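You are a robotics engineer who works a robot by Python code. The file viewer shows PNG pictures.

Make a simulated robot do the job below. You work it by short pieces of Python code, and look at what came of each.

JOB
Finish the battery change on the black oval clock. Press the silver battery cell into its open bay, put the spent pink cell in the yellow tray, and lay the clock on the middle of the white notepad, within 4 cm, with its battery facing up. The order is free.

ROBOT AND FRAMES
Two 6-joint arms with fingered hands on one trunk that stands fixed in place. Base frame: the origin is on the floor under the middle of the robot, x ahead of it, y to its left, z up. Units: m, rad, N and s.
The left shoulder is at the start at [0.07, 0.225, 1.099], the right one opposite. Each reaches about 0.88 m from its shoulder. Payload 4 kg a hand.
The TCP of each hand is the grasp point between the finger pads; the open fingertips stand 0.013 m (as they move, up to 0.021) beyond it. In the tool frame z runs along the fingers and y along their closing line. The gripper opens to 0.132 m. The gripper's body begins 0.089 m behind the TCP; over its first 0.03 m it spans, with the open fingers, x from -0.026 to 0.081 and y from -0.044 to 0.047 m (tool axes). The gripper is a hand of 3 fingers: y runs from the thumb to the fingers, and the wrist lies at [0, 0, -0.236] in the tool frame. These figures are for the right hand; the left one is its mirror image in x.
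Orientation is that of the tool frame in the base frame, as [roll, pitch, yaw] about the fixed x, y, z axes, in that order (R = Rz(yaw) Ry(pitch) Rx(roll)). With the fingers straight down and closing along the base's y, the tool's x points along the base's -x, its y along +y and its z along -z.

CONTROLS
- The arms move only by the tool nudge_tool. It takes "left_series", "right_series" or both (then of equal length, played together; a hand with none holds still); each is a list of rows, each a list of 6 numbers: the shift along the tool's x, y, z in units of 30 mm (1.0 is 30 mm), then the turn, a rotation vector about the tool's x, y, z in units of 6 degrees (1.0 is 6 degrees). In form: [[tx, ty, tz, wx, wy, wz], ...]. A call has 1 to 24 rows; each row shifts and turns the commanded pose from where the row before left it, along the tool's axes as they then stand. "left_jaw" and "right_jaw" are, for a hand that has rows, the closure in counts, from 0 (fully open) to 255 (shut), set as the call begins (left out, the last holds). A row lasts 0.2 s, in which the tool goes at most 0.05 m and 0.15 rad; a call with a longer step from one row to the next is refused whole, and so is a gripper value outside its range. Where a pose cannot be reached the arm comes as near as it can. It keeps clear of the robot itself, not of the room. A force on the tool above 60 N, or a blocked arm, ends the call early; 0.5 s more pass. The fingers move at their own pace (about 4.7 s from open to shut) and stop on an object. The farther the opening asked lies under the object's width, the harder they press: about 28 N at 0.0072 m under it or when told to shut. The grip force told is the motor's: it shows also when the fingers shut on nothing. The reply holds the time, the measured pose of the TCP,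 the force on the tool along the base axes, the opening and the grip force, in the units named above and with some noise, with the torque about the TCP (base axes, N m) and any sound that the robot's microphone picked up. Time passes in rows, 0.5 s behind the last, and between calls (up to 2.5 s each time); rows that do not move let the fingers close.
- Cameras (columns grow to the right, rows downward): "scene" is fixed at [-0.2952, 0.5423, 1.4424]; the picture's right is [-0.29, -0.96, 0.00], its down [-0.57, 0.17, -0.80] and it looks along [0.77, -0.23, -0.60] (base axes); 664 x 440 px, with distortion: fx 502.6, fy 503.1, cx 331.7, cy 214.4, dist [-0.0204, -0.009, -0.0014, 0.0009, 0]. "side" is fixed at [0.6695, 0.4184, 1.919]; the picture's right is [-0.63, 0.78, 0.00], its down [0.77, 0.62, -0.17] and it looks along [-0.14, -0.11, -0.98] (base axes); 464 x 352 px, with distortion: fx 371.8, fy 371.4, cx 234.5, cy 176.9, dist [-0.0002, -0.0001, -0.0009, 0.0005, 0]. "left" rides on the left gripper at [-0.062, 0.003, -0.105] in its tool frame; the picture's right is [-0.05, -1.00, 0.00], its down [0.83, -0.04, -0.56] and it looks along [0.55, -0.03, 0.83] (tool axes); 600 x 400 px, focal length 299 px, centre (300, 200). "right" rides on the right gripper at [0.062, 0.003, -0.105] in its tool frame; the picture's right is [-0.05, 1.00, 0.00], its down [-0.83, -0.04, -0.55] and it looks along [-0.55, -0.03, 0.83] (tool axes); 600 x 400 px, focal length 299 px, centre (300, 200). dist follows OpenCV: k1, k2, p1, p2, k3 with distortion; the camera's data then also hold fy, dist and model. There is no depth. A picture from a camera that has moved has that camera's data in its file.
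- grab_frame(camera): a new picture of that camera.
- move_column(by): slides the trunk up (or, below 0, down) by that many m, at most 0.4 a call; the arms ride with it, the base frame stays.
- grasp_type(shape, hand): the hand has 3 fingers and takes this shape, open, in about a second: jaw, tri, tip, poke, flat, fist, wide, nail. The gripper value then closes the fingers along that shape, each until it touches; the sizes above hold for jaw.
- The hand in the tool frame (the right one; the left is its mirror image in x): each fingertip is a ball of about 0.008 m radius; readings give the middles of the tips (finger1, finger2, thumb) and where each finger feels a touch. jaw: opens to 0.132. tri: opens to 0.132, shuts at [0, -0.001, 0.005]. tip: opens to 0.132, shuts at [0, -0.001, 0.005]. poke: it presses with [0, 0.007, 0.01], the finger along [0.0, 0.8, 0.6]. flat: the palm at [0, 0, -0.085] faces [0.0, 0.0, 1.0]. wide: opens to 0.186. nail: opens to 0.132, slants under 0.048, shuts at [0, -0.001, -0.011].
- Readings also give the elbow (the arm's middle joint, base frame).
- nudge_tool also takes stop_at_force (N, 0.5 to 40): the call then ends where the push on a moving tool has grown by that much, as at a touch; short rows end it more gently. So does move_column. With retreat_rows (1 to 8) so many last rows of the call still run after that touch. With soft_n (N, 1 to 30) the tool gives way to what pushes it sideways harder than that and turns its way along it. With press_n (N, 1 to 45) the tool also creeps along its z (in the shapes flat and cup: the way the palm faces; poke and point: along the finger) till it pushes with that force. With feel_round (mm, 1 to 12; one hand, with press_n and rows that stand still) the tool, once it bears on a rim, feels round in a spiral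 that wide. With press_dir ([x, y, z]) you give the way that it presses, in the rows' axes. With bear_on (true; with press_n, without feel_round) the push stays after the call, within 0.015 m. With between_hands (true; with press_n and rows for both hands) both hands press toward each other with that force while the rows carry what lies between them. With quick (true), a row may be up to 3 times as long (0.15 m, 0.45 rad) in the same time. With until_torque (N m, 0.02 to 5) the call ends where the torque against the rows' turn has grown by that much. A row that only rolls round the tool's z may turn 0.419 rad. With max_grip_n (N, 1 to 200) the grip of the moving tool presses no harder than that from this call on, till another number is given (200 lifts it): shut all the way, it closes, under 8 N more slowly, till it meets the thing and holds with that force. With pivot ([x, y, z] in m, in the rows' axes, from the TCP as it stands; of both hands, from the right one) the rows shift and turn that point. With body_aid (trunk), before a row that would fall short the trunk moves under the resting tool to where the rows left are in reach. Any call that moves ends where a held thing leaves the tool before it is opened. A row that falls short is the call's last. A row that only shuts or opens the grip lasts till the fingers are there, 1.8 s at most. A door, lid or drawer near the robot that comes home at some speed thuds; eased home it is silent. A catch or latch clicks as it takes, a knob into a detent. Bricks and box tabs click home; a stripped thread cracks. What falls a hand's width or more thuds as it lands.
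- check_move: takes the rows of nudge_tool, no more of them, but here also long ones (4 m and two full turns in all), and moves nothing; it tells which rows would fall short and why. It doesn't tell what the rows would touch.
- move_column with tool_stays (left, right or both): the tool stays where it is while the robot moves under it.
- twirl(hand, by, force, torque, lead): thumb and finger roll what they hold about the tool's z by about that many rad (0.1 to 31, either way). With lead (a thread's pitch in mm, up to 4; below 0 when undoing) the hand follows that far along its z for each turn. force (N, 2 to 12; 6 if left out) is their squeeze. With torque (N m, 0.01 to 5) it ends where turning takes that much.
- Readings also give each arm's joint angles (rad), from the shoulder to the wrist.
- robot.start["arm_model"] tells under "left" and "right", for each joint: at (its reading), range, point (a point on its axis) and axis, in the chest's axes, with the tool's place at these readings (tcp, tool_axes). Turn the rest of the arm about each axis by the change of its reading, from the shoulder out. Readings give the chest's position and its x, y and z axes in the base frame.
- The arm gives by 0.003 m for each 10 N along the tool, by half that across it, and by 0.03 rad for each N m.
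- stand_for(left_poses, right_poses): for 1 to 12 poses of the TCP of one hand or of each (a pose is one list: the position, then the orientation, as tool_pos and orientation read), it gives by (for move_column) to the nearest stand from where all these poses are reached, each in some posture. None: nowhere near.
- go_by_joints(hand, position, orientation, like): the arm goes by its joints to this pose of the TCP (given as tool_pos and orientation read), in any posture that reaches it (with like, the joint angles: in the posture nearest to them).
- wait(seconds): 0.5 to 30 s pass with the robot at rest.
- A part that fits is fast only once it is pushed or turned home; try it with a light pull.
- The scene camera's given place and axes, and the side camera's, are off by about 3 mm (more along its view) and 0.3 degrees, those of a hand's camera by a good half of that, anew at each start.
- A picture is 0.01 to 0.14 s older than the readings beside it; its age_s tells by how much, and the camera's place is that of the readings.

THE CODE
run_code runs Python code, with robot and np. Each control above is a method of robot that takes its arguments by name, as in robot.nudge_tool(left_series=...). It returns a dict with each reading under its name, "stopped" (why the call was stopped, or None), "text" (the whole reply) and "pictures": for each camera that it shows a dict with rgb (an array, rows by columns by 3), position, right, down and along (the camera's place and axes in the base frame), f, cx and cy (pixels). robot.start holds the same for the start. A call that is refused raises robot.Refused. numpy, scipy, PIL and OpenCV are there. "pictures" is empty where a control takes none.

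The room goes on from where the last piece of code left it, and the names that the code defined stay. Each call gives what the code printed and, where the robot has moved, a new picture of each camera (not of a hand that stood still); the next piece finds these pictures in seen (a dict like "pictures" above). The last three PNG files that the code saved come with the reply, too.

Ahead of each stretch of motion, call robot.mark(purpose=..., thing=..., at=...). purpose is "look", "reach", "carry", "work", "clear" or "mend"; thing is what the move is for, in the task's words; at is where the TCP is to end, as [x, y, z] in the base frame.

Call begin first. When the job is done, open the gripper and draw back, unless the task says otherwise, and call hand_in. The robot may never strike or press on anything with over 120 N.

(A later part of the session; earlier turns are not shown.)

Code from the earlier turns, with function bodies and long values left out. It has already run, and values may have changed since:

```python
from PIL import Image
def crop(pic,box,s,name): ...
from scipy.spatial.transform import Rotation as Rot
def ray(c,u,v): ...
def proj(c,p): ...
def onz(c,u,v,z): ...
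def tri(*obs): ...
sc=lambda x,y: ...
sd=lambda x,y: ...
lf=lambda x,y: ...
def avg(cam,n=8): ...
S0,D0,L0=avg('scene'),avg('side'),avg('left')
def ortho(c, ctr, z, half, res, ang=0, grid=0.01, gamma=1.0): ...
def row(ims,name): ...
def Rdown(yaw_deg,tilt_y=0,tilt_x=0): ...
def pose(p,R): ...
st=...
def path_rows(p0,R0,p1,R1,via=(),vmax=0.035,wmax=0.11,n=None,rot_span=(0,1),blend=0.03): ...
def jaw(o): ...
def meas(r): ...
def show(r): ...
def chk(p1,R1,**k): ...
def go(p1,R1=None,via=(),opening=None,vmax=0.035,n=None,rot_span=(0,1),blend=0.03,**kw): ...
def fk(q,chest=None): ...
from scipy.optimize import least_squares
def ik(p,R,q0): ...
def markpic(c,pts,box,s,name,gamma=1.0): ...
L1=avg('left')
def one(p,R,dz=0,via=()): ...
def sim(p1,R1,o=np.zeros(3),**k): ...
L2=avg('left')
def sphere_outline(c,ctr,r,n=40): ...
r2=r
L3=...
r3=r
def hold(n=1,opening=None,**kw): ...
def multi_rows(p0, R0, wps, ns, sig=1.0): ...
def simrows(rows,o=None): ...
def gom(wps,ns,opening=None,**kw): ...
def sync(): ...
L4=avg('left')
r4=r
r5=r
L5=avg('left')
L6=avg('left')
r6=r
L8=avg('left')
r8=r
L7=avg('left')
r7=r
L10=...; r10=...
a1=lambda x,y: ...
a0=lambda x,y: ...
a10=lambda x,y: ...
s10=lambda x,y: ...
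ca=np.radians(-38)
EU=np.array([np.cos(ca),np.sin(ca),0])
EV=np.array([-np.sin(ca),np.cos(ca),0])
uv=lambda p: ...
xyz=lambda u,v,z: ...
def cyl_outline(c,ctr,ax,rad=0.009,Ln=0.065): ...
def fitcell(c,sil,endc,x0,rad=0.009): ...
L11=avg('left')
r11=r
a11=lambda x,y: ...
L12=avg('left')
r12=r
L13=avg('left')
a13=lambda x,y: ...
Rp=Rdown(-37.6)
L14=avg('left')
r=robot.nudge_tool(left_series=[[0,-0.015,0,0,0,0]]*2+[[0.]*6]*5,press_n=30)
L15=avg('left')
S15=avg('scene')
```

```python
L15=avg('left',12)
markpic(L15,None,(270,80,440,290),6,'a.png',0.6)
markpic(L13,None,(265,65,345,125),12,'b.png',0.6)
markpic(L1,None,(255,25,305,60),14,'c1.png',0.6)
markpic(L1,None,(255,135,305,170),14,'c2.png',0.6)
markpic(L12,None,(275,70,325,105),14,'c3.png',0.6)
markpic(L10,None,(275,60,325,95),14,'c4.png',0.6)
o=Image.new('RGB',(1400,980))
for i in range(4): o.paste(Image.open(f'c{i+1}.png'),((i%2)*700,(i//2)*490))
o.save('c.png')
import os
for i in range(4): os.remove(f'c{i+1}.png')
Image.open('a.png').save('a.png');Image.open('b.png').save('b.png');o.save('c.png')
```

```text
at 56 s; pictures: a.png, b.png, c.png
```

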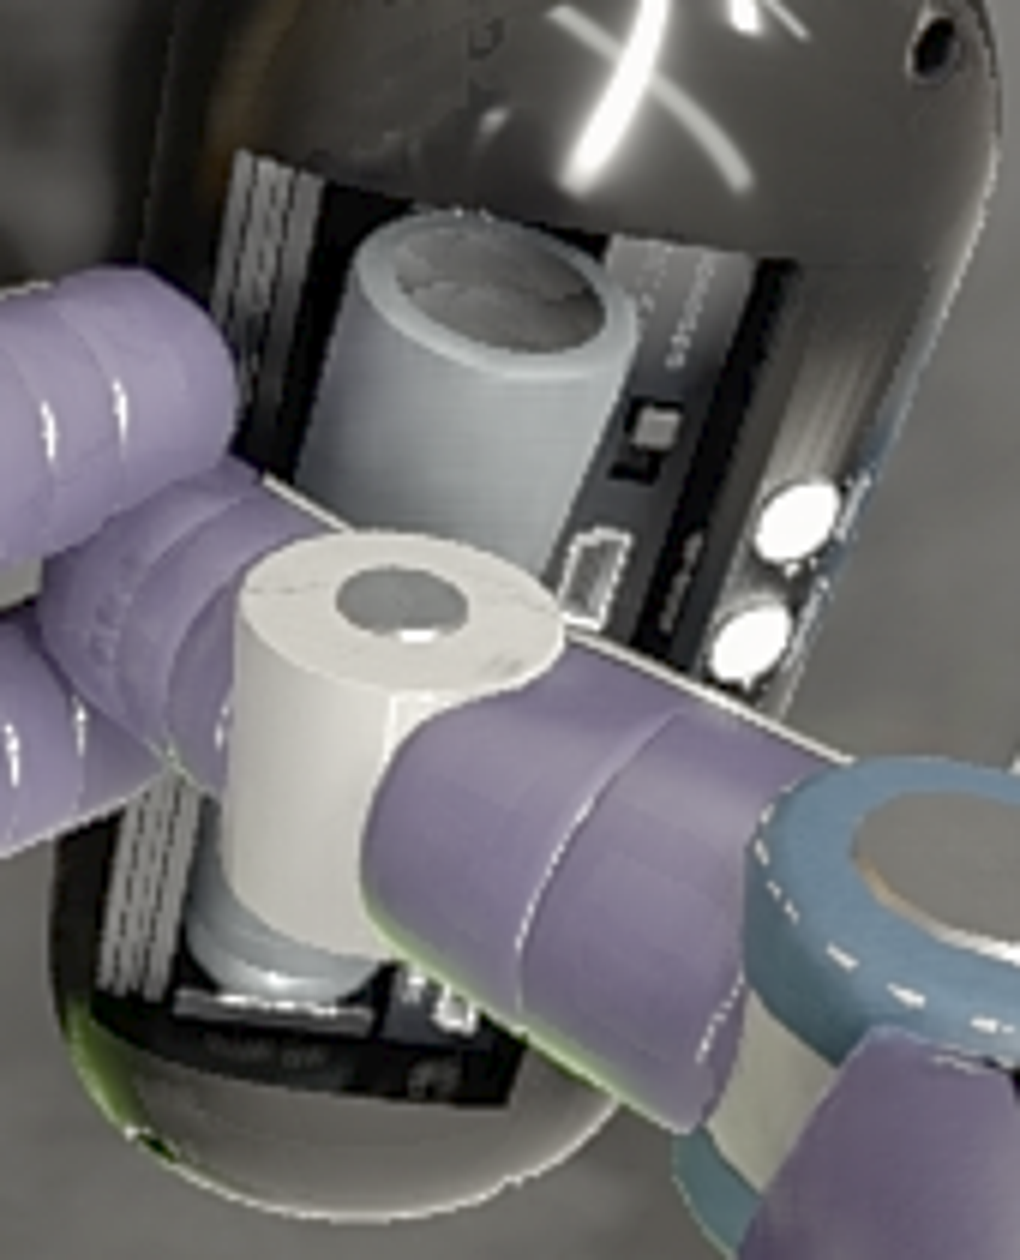

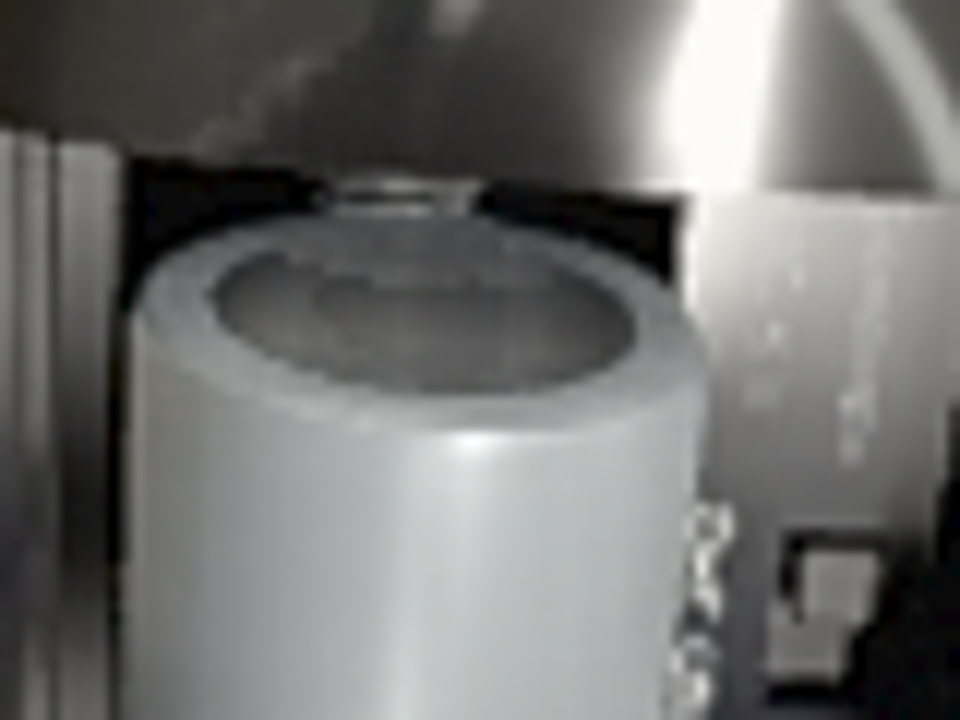

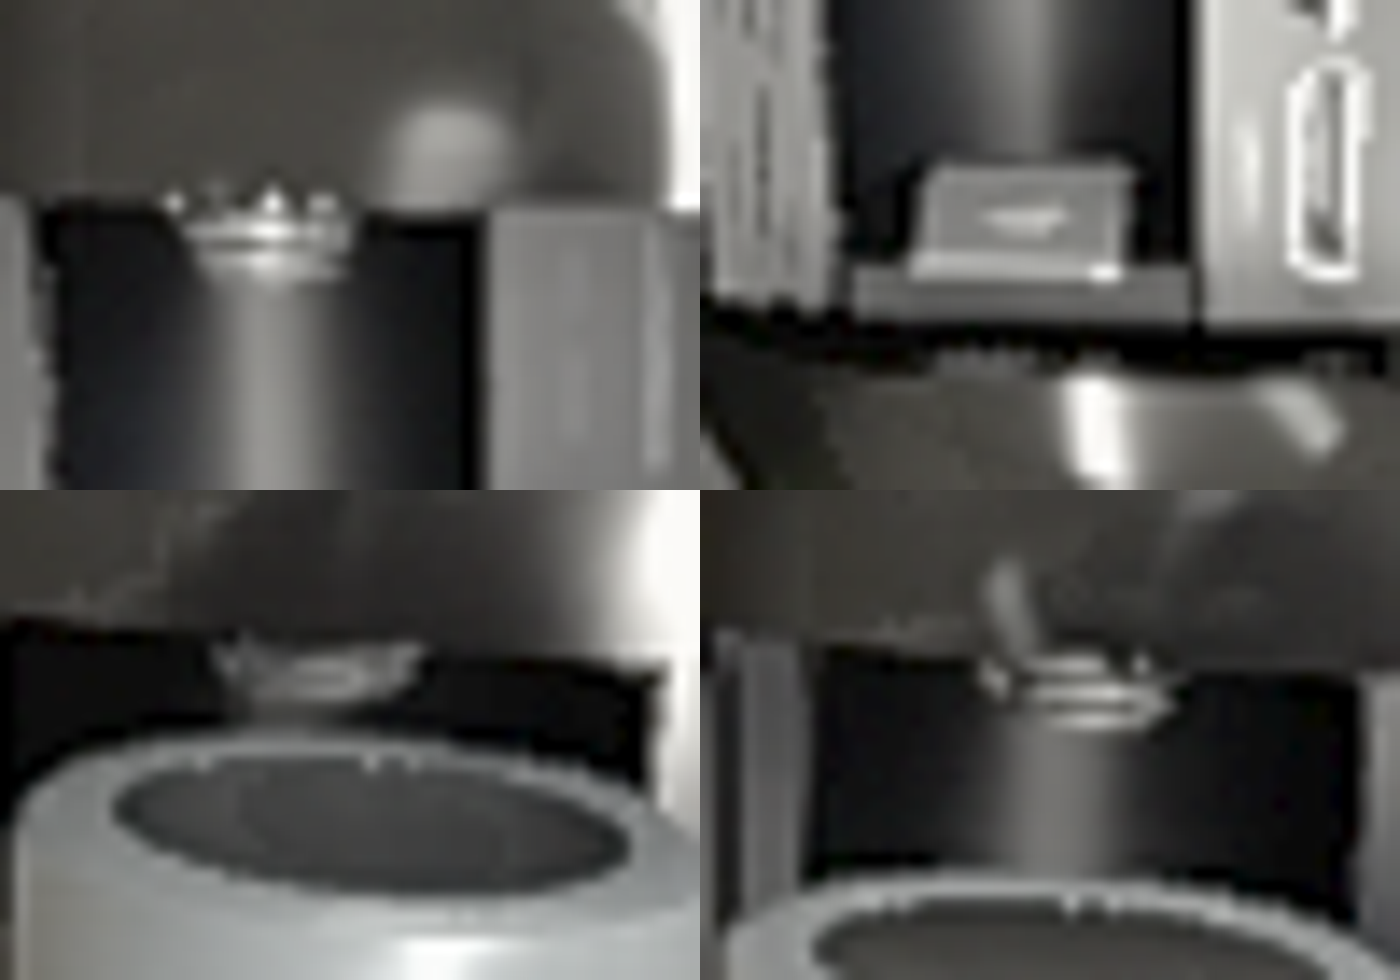

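```python
# clock model points (old u,v,z frame), triangulated from L1,L10,L11
M={}
for k,o in {'b1':(a1(614,517),a10(775,468),a11(775,529)),'b2':(a1(609,638),a10(760,566),a11(755,635)),'usb':(a1(487,617),a10(650,538),a11(632,603)),'sw':(a1(496,482),a10(667,428),a11(651,482)),
 'scrL':(a1(186,83),a10(423,88),a11(382,103)),'scrR':(a1(614,86),a10(808,106),a11(817,132)),'corner':(a1(528,1132),a11(633,1043)),'farR':(a1(573,1228),a11(652,1107)),'farL':(a1(250,1226),a11(360,1112)),'usb2':(a1(486,1030),a11(589,945))}.items():
    M[k]=uv(tri(*o)[0]);print(k,M[k])
M['b3']=uv(onz(*a1(605,752),0.787));M['b4']=uv(onz(*a1(601,858),0.787));M['b5']=uv(onz(*a1(597,962),0.787))
def clockfit(c,obs,full=False):
    Pm=np.array([xyz(*M[k]) for k in obs]);px=np.array([obs[k][1:] for k in obs]);cen=xyz(1,-4,768)
    def T(x):
        x=np.r_[x,np.zeros(6-len(x))]
        return Rot.from_rotvec(np.radians(x[2])*np.array([0,0,1])+np.radians(x[4])*EU+np.radians(x[5])*EV),cen+(EU*x[0]+EV*x[1]+np.array([0,0,x[3]]))/1000
    def f(x):
        R,t=T(x);return (proj(c,R.apply(Pm-cen)+t)-px).ravel()
    s=least_squares(f,np.zeros(6 if full else 4));R,t=T(s.x)
    print('clock du,dv,yaw,dz,roll,pitch',s.x.round(2),'res',np.abs(s.fun).max().round(2))
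    c2=dict(c);c2['position']=R.inv().apply(np.array(c['position'])-t)+cen
    for k in ('right','down','along'): c2[k]=R.inv().apply(np.array(c[k]))
    return c2,(lambda u,v,z:R.apply(xyz(u,v,z)-cen)+t),s.x
a15=lambda x,y:(L15,270+x/6-.5,80+y/6-.5)
obs={'b1':a15(798,522),'b2':a15(750,643),'usb':a15(592,578),'scrR':a15(935,45),'scrL':(L15,200+676/5-.5,20+263/5-.5),'corner':a15(506,1105),'farR':a15(516,1183),'farL':a15(148,1143)}
clockfit(L15,obs,True)
C15,W15,x15=clockfit(L15,obs)
sil15=[a15(*q) for q in [(355,265),(325,375),(300,465),(188,900),(200,960),(240,990),(290,1001),(350,990),(545,570),(595,450),(638,335),(450,212),(570,245)]]
print(fitcell(C15,sil15,a15(498,287),[0,4,779,0,10],0.0092))
row([ortho(c,(0.598,0.366),0.781,0.06,0.00016,ang=ca,gamma=0.6) for c in (L1,C15)],'c.png')
```

```text
b1 [ 20.6 -21.3 787.2]
b2 [ 10.9 -21.3 787.2]
usb [ 11.5 -11.  782.4]
sw [ 22.1 -11.6 781.2]
scrL [ 50.1  12.5 784.4]
scrR [ 50.4 -20.  784.3]
corner [-34.6 -15.7 788.4]
farR [-47.6 -20.5 784. ]
farL [-48.1  12.2 783.4]
usb2 [-27.4 -11.5 781. ]
clock du,dv,yaw,dz,roll,pitch [  2.26 -15.37  -5.79  -0.92   0.14  -0.09] res 0.65
clock du,dv,yaw,dz,roll,pitch [  2.21 -15.43  -5.8   -1.  ] res 0.67
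(array([  0.36,   2.06, 777.87,  -0.98,  11.85,  64.54]), np.float64(0.69))
at 56 s; pictures: c.png
```

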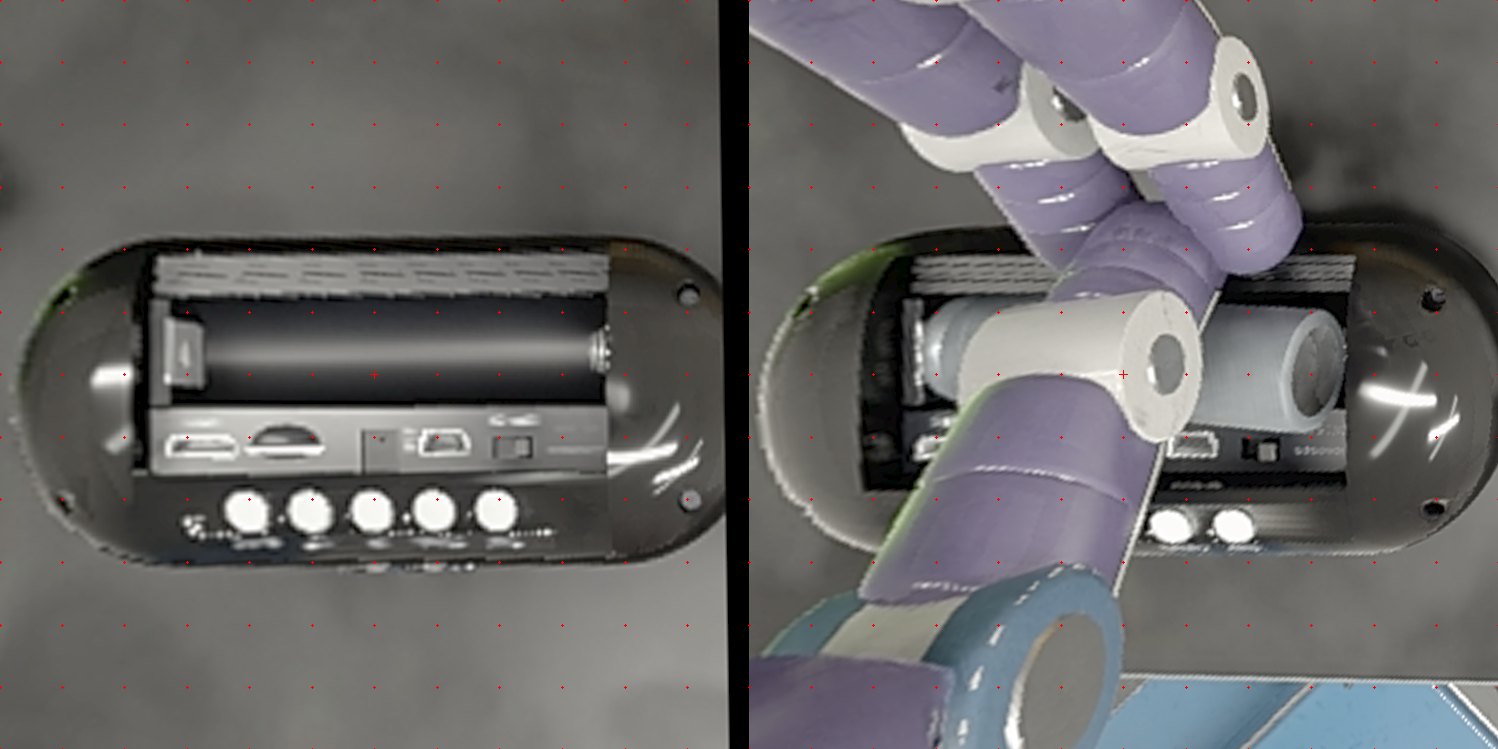

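```python
prs=[(L0,robot.start),(L2,r2),(L3,r3),(L4,r4),(L5,r5),(L6,r6),(L7,r7),(L8,r8),(L10,r10),(L11,r11),(L12,r12),(L15,st['last'])]
ps=[];Rs=[]
for c,rr in prs:
    p,R=meas(rr);ps.append(R.inv().apply(c['position']-p));Rs.append(R.inv()*Rot.from_matrix(np.array([c['right'],c['down'],c['along']]).T))
ps=np.array(ps);print(ps.mean(0),ps.std(0));Rc=Rot.concatenate(Rs).mean().as_matrix();print(Rc.T)
CT={'position':ps.mean(0),'right':Rc[:,0],'down':Rc[:,1],'along':Rc[:,2],'f':299.,'cx':300.,'cy':200.}
def onx(u,v,x):
    o,r_=ray(CT,u,v);return (1000*(o+r_*(x-o[0])/r_[0])).round(1)
for nm,k,d in (('open',(527,247),(505,189)),('28',(489,237),(392,182)),('shut',(437,225),(343,179)),('folded',(435,224),(337,180))):
    print(nm,'knee',onx(*k,-0.0145),'distal',onx(*d,-0.012))
print('held cell in tool',[ (1000*meas(rr)[1].inv().apply(xyz(*c)-meas(rr)[0])).round(1) for rr,c in ((r10,(2.62,5.4,815.2)),(r11,(3.06,3.42,795.7)),(r12,(0.87,3.03,790.1)))])
markpic(L0,None,(420,140,600,400),4,'a.png',0.8)
markpic(S15,None,(255,140,335,250),10,'b.png',0.6)
D15=avg('side');markpic(D15,None,(190,170,280,250),10,'c.png',0.7)
```

```text
[-0.0611  0.0027 -0.1047] [0.0008 0.0011 0.0009]
[[-0.0515 -0.9987  0.0001]
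 [ 0.8306 -0.0429 -0.5552]
 [ 0.5545 -0.0285  0.8317]]
open knee [-14.5 -54.6 -51. ] distal [-12.  -68.8 -19.1]
28 knee [-14.5 -46.9 -47.8] distal [-12.  -30.8 -17.8]
shut knee [-14.5 -35.3 -43.8] distal [-12.  -14.3 -17.2]
folded knee [-14.5 -35.  -43.4] distal [-12.  -12.2 -18.1]
held cell in tool [array([-0.1,  2.7,  5.1]), array([-1.8,  2.8,  6.4]), array([-0.5,  1. ,  7.5])]
at 56 s; pictures: a.png, b.png, c.png
```

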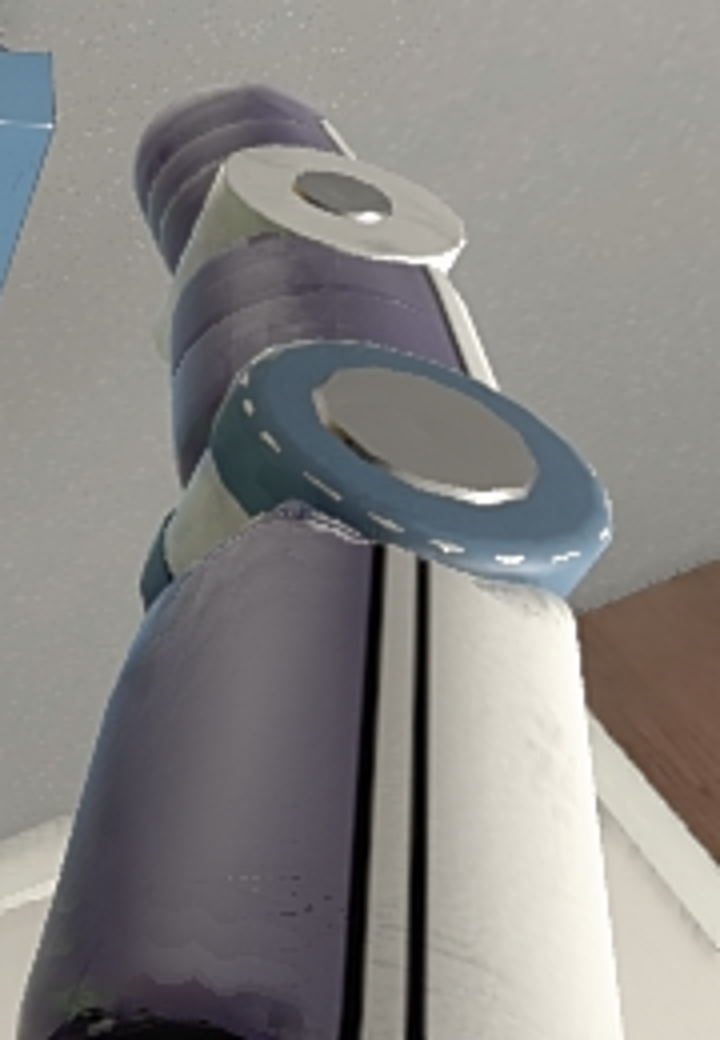

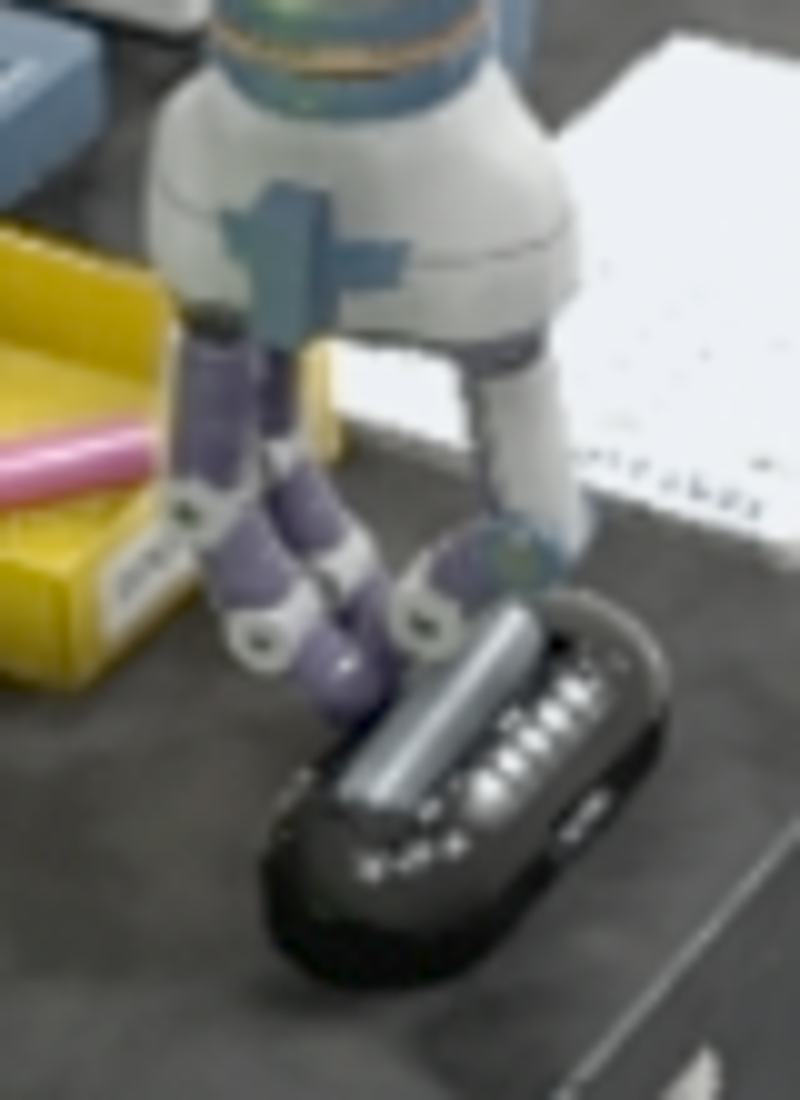

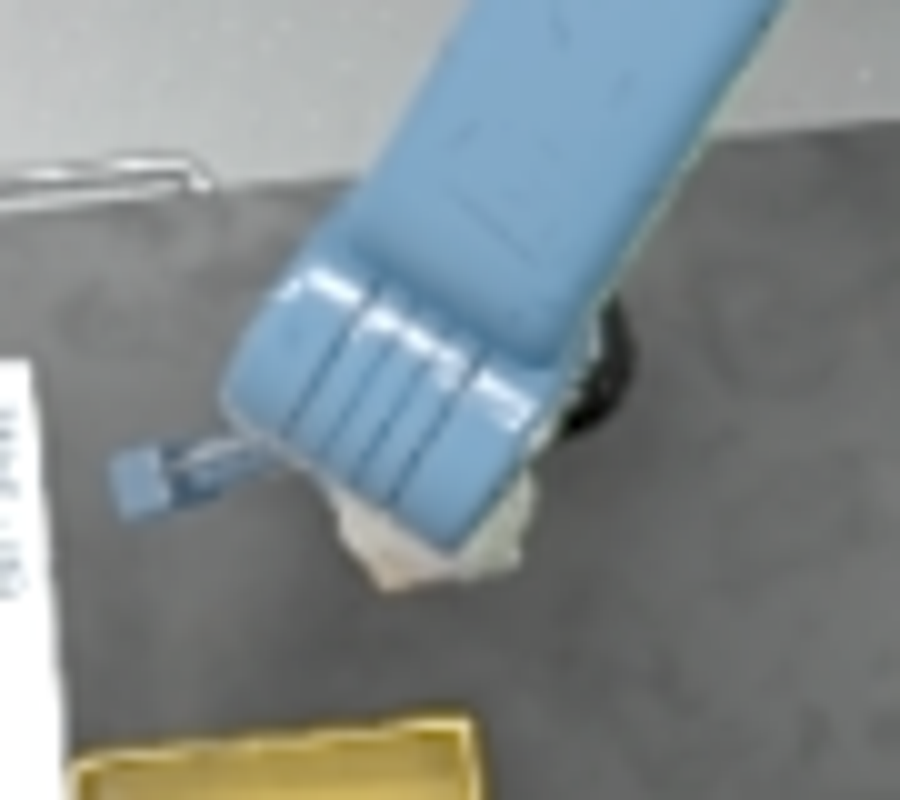

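```python
hd=-38+0.3+x15[2]
Rq=Rdown(hd-90,0,-16)
th=np.array([0,-0.0588,0.0045])
pq=W15(23.5,2.0,808)-Rq.apply(th);print(hd,pq)
robot.mark(purpose='mend',thing='silver battery cell',at=list(map(float,pq)))
sync()
r=go(st['p']+[0,0,0.027],st['R'],n=4)
def handpic(n=8):
    c=avg('left',n);p,R=meas(st['last'])
    pm=p+R.apply(CT['position']);Rm=Rot.concatenate([R*Rot.from_matrix(Rc),Rot.from_matrix(np.array([c['right'],c['down'],c['along']]).T)]).mean(weights=[1,0]).as_matrix()
    c['raw']=c['position'];c['position']=pm;c['right'],c['down'],c['along']=Rm.T
    return c
L16=handpic()
markpic(L16,None,(270,40,440,270),6,'a.png',0.6)
```

```text
-43.50276115917159 [0.6491 0.2994 0.8275]
t 56.9 stopped None pos [0.6088 0.3584 0.808 ] err mm [-0.2  0.2 -7.8] rot err deg [-0.09  0.07  0.11]
   left_orientation: [-3.138, 0.0, 2.484]
   left_force: [-0.7, -0.1, 0.7]
   left_wrist_torque: [0.01, -0.01, -0.01]
   left_opening: 0.0
   left_grasp_force: 12.1
   left_fingertips: [[-0.0112, 0.0014, 0.0044], [0.0118, 0.0042, 0.0042], [0.0006, -0.0007, 0.0014]]
   left_joint angles: [2.318, 0.325, 0.0, 1.347, -0.264, -0.944, 0.824]
   left_elbow: [0.3144, 0.3282, 1.2161]
   left joints allow a turn about the tool's z of: [3.665, -2.094]
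   trunk travel left (down, up): [-0.563, 0.277]
   chest position: [0.0189, -0.0003, 1.0288]
at 57 s; pictures: scene, left, side, a.png
```

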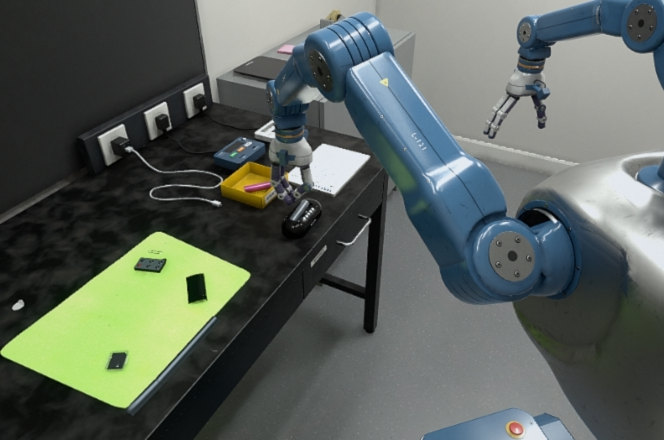

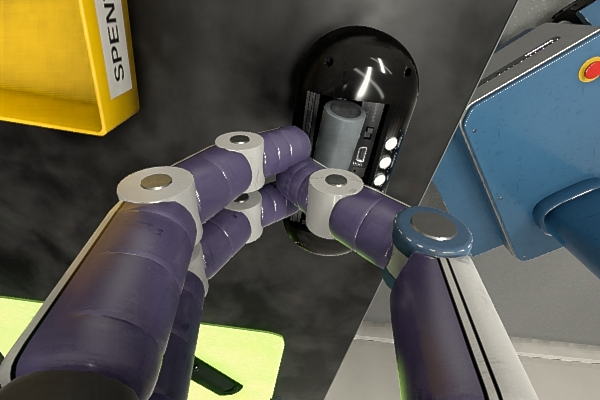

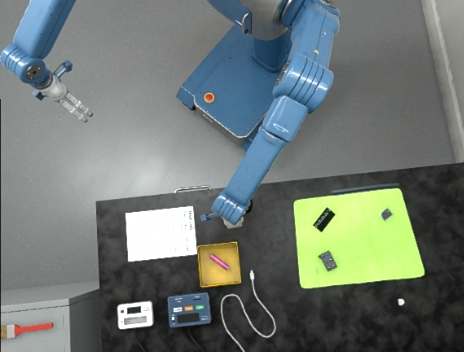

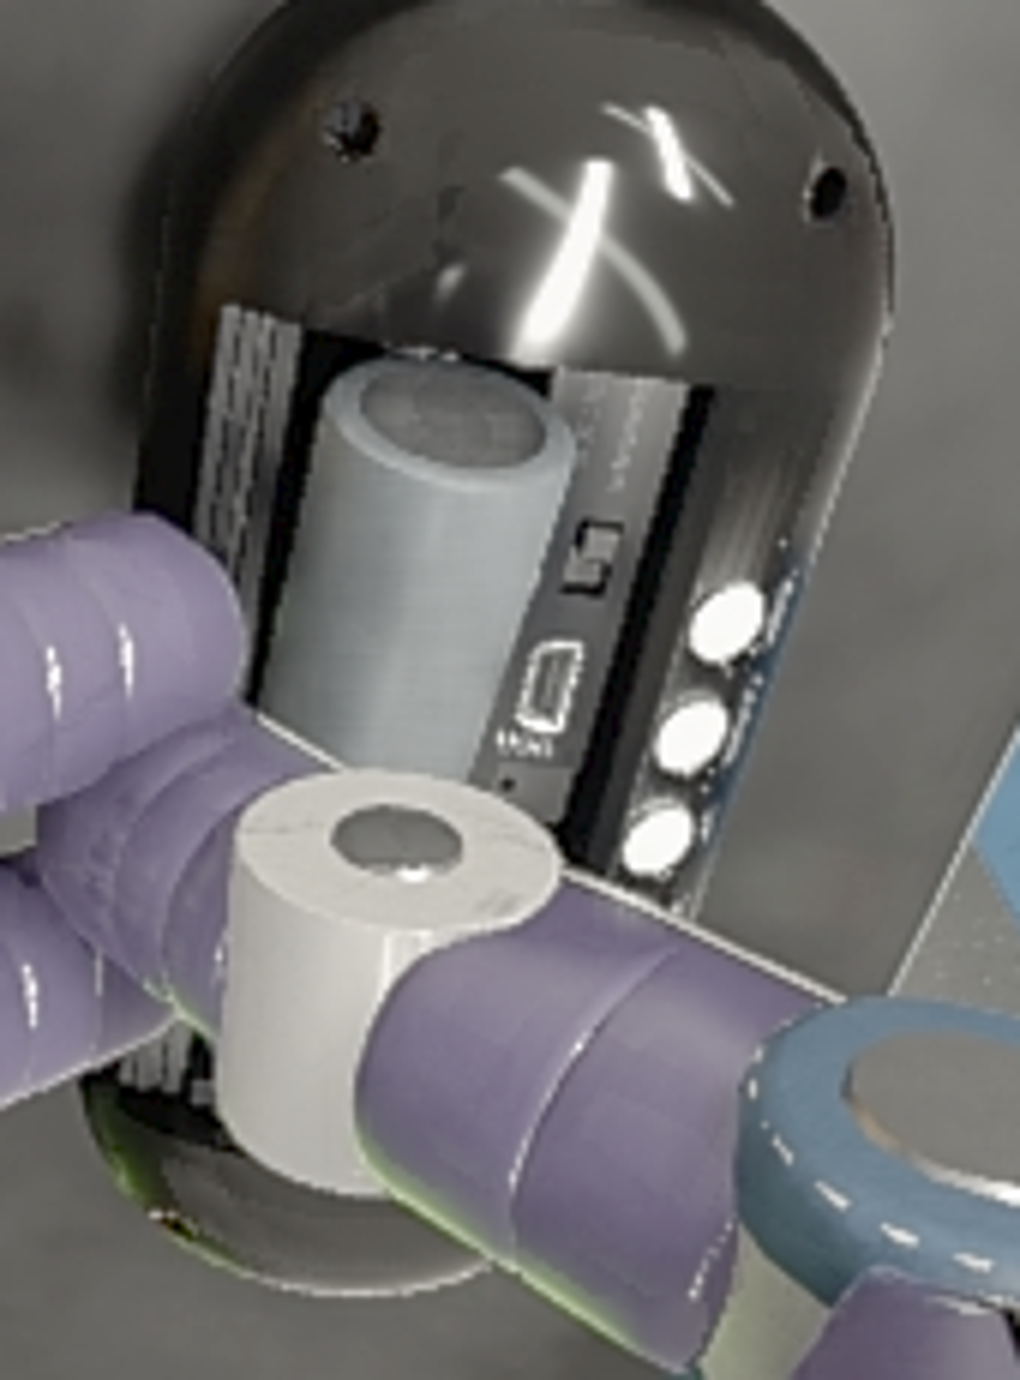

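```python
a16=lambda x,y:(L16,270+x/6-.5,40+y/6-.5)
obs={'b1':a16(726,622),'b2':a16(690,737),'b3':a16(658,841),'usb':a16(551,687),'sw':a16(591,557),'scrR':a16(827,191),'scrL':a16(352,131),'farL':a16(176,1226)}
C16,W16,x16=clockfit(L16,obs)
sil16=[a16(*q) for q in [(324,400),(295,535),(260,700),(470,775),(515,630),(574,450),(410,357),(520,385)]]
print(fitcell(C16,sil16,a16(452,414),[0,2,778,0,11],0.0092))
sync()
wps=[(st['p']+[0.003,-0.005,0.016],Rdown(-50,0,-1)),(pq+[0,0,0.003],Rq)];ns=[2,13]
t=robot.check_move(left_series=multi_rows(st['p'],st['R'],wps,ns))['text'];print(t)
if 'every row' in t:
    r=gom(wps,ns,opening=0.10,max_grip_n=200)
    L17=handpic();S17=avg('scene');r17=r
    markpic(L17,None,(350,50,600,300),5,'a.png',0.6)
    markpic(S17,None,(255,140,355,250),10,'b.png',0.6)
```

```text
clock du,dv,yaw,dz,roll,pitch [  3.7  -17.79  -3.89  -1.11] res 0.42
(array([  0.46,   2.75, 778.79,  -1.54,   8.67,  64.5 ]), np.float64(0.17))
every row is in reach
left fingertips at the last pose, as now bent (base frame): [[0.645, 0.289, 0.827], [0.662, 0.306, 0.827], [0.649, 0.301, 0.829]]
t 61.0 stopped None pos [0.6497 0.3004 0.8308] err mm [0.6 1.  0.3] rot err deg [-0.05 -0.14  0.08]
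   left_orientation: [2.86, -0.001, 0.813]
   left_force: [-0.2, -0.2, 0.1]
   left_wrist_torque: [-0.01, -0.03, 0.0]
   left_opening: 0.0977
   left_grasp_force: 0.0
   left_fingertips: [[-0.012, 0.0581, 0.0054], [0.0118, 0.058, 0.0054], [0.0004, -0.059, 0.004]]
   left_joint angles: [2.367, 0.302, 0.0, 1.403, 0.033, -0.763, -1.016]
   left_elbow: [0.3066, 0.3213, 1.2279]
   left joints allow a turn about the tool's z of: [1.92, -4.014]
   trunk travel left (down, up): [-0.563, 0.277]
   chest position: [0.0189, -0.0004, 1.0288]
at 61 s; pictures: scene, left, side, a.png, b.png
```

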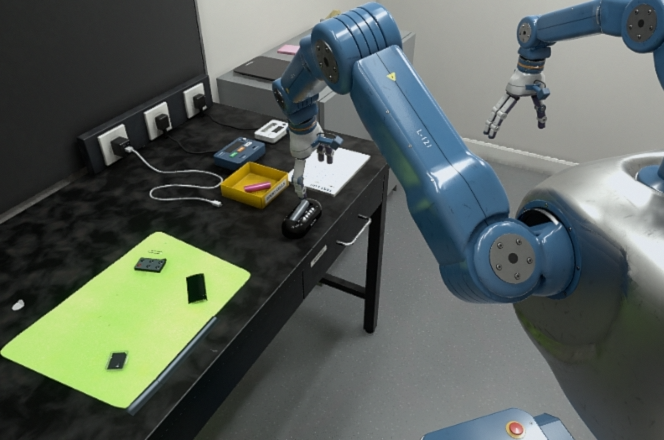

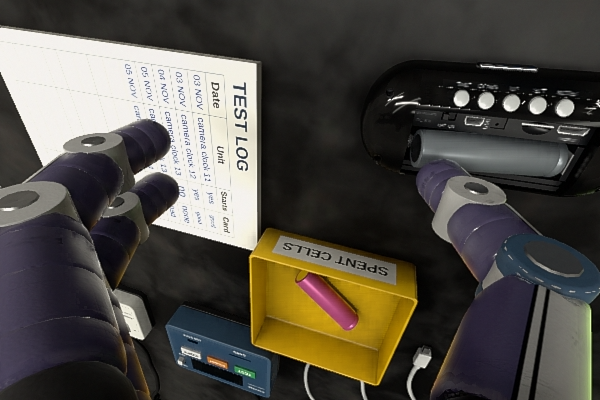

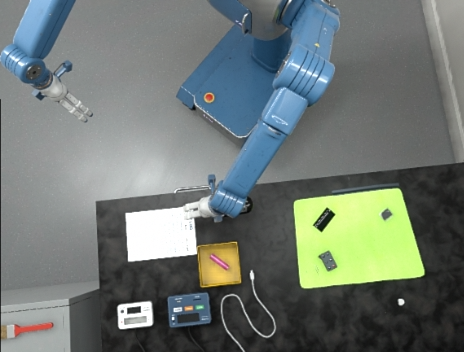

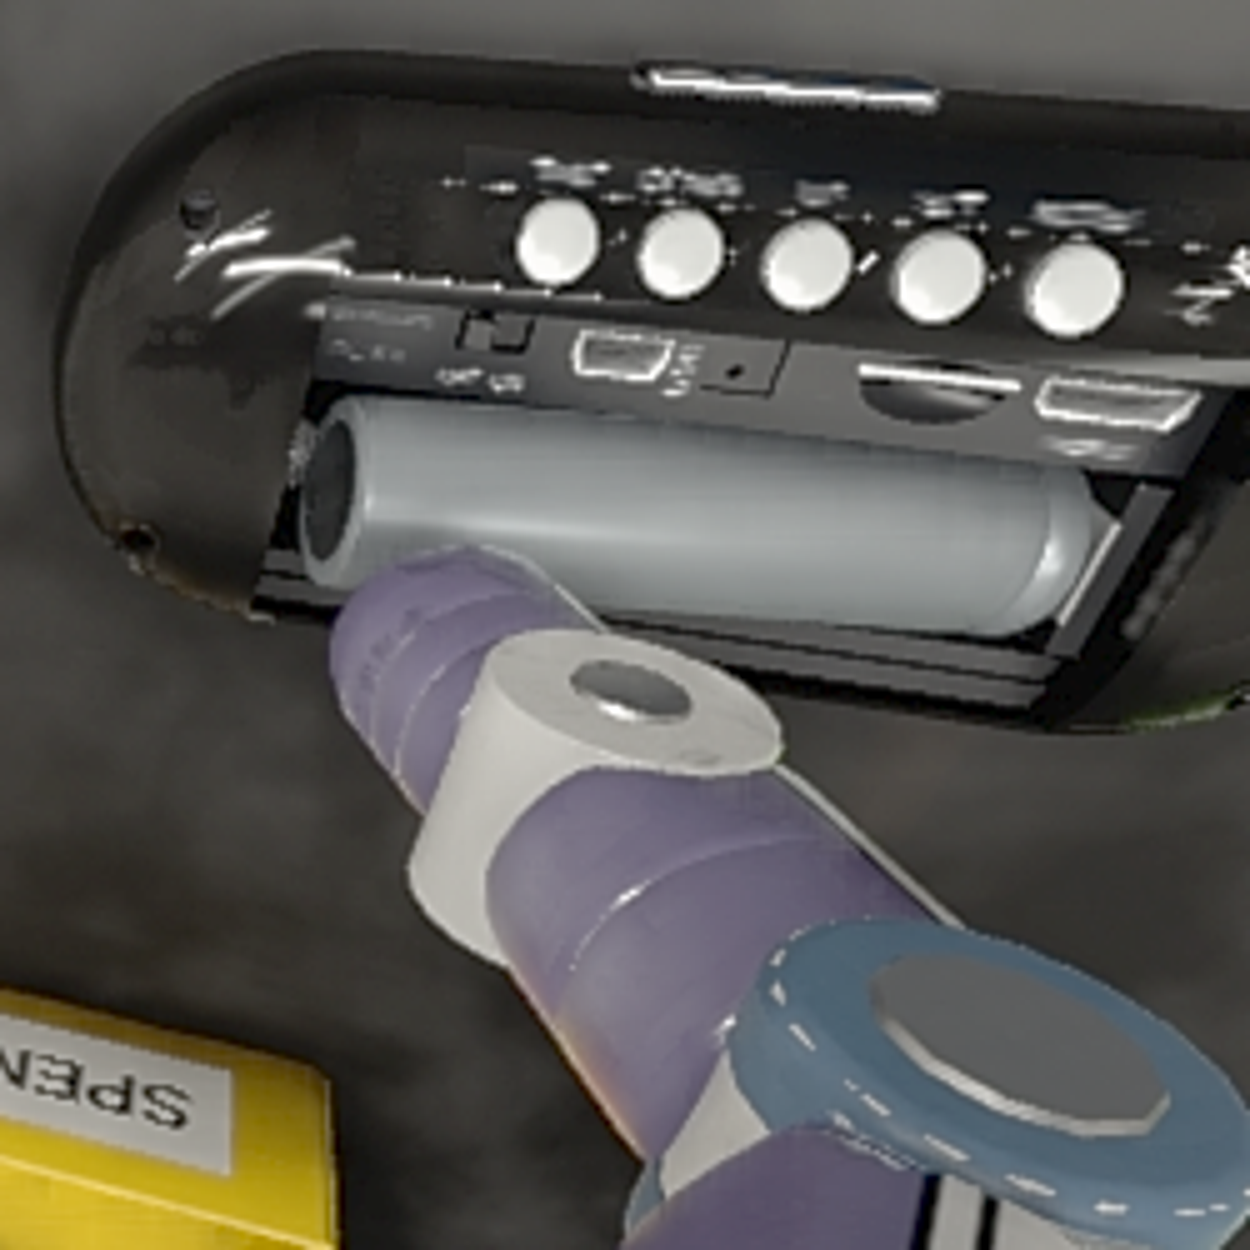

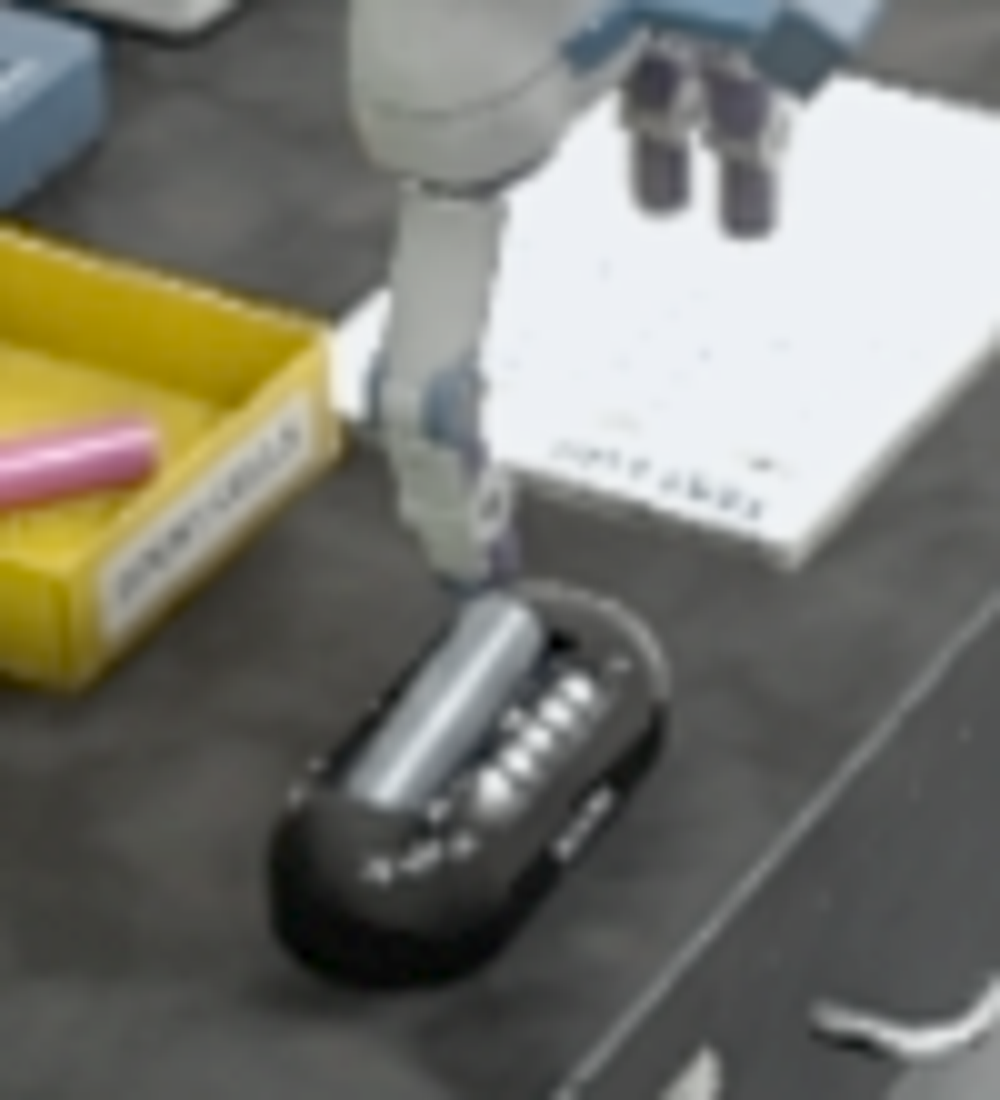

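```python
a17=lambda x,y:(L17,350+x/5-.5,50+y/5-.5)
obs={'b1':a17(558,241),'b2':a17(681,253),'b3':a17(807,265),'b4':a17(938,277),'b5':a17(1074,290),'usb':a17(622,354),'usb2':a17(1117,403),'sw':a17(495,332),'scrR':a17(199,210),'scrL':a17(137,545)}
clockfit(L17,obs,True)
C17,W17,x17=clockfit(L17,obs)
sil17=[a17(*q) for q in [(360,396),(530,405),(300,520),(320,583),(620,611),(800,623),(1000,636),(1050,610),(1090,530)]]
xc,_=fitcell(C17,sil17,a17(331,488),[0,2,778,0,11],0.0092);print(xc,_)
bias=np.array([0.0007,-0.0017,0])
p,R=meas(r17);thumb=p+R.apply(r17['left_fingertips'][2])
def rel(W,pt):
    o=W(0,0,0);return np.array([(pt-o)@(W(1000,0,0)-o),(pt-o)@(W(0,1000,0)-o),pt[2]-o[2]]).round(4)*1000
print('thumb in clock by L17',rel(W17,thumb-R.apply(bias)))
print('thumb in clock by L16',rel(W16,thumb-Rdown(-37.6).apply(bias)))
print('spring',uv(tri((C17,)+a17(305,450)[1:],a1(312,300))[0]),'plate top',uv(tri((C17,)+a17(1090,575)[1:],a1(335,1078))[0]))
print('cell end',uv(tri((C17,)+a17(331,488)[1:],(C16,)+a16(452,414)[1:])[0]))
print('trough edges', uv(onz(C17,*a17(800,435)[1:],0.781)),uv(onz(C17,*a17(1020,650)[1:],0.781)))
for nm,q in (('side btn a',(648,78)),('side btn b',(938,100))):
    o,d=ray(C17,*a17(*q)[1:]);s=((xyz(0,-31,0)-o)@EV)/(d@EV);print(nm,uv(o+s*d))
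```

```text
clock du,dv,yaw,dz,roll,pitch [  1.32 -20.83  -4.31   0.62   2.59   0.35] res 0.75
clock du,dv,yaw,dz,roll,pitch [  1.49 -21.69  -4.26   0.4 ] res 1.22
[  1.5    4.75 778.53  -1.04  11.79  64.23] 0.62
thumb in clock by L17 [ 25.1   8.5 810.6]
thumb in clock by L16 [ 22.2   6.8 811.7]
spring [ 35.1   4.  775.5] plate top [-32.1   3.5 782.6]
cell end [ 33.5   2.7 788.2]
trough edges [ -5.7  -5.4 781. ] [-30.8  12.3 781. ]
side btn a [ 11.7 -31.  760.9]
side btn b [-12.5 -31.  761. ]
at 61 s; pictures: none, as the robot has not moved
```

```python
S17=avg('scene',16);D17=avg('side',8)
def Wtrue(u,v,z): return W17(u,v,z)+R.apply(bias)
ctr=Wtrue(1.5,4.75,778.5);ax=Wtrue(101.5,4.75-1.8,778.5+20.6)-ctr
pts=np.vstack([cyl_outline(S17,ctr,ax,0.0092,0.0645)[::3],sphere_outline(S17,thumb,0.0095,20),[Wtrue(*M[k]) for k in ('b1','b2','b3','b4','b5')],p+R.apply([[-0.012,-0.060,-0.0195],[-0.0145,-0.055,-0.051]]),p+R.apply(r17['left_fingertips'])])
markpic(S17,pts,(275,150,345,240),14,'b.png',0.6)
markpic(L17,sphere_outline(L17,thumb-R.apply(bias),0.009),(390,120,520,230),8,'a.png',0.6)
```

```text
at 61 s; pictures: b.png, a.png
```

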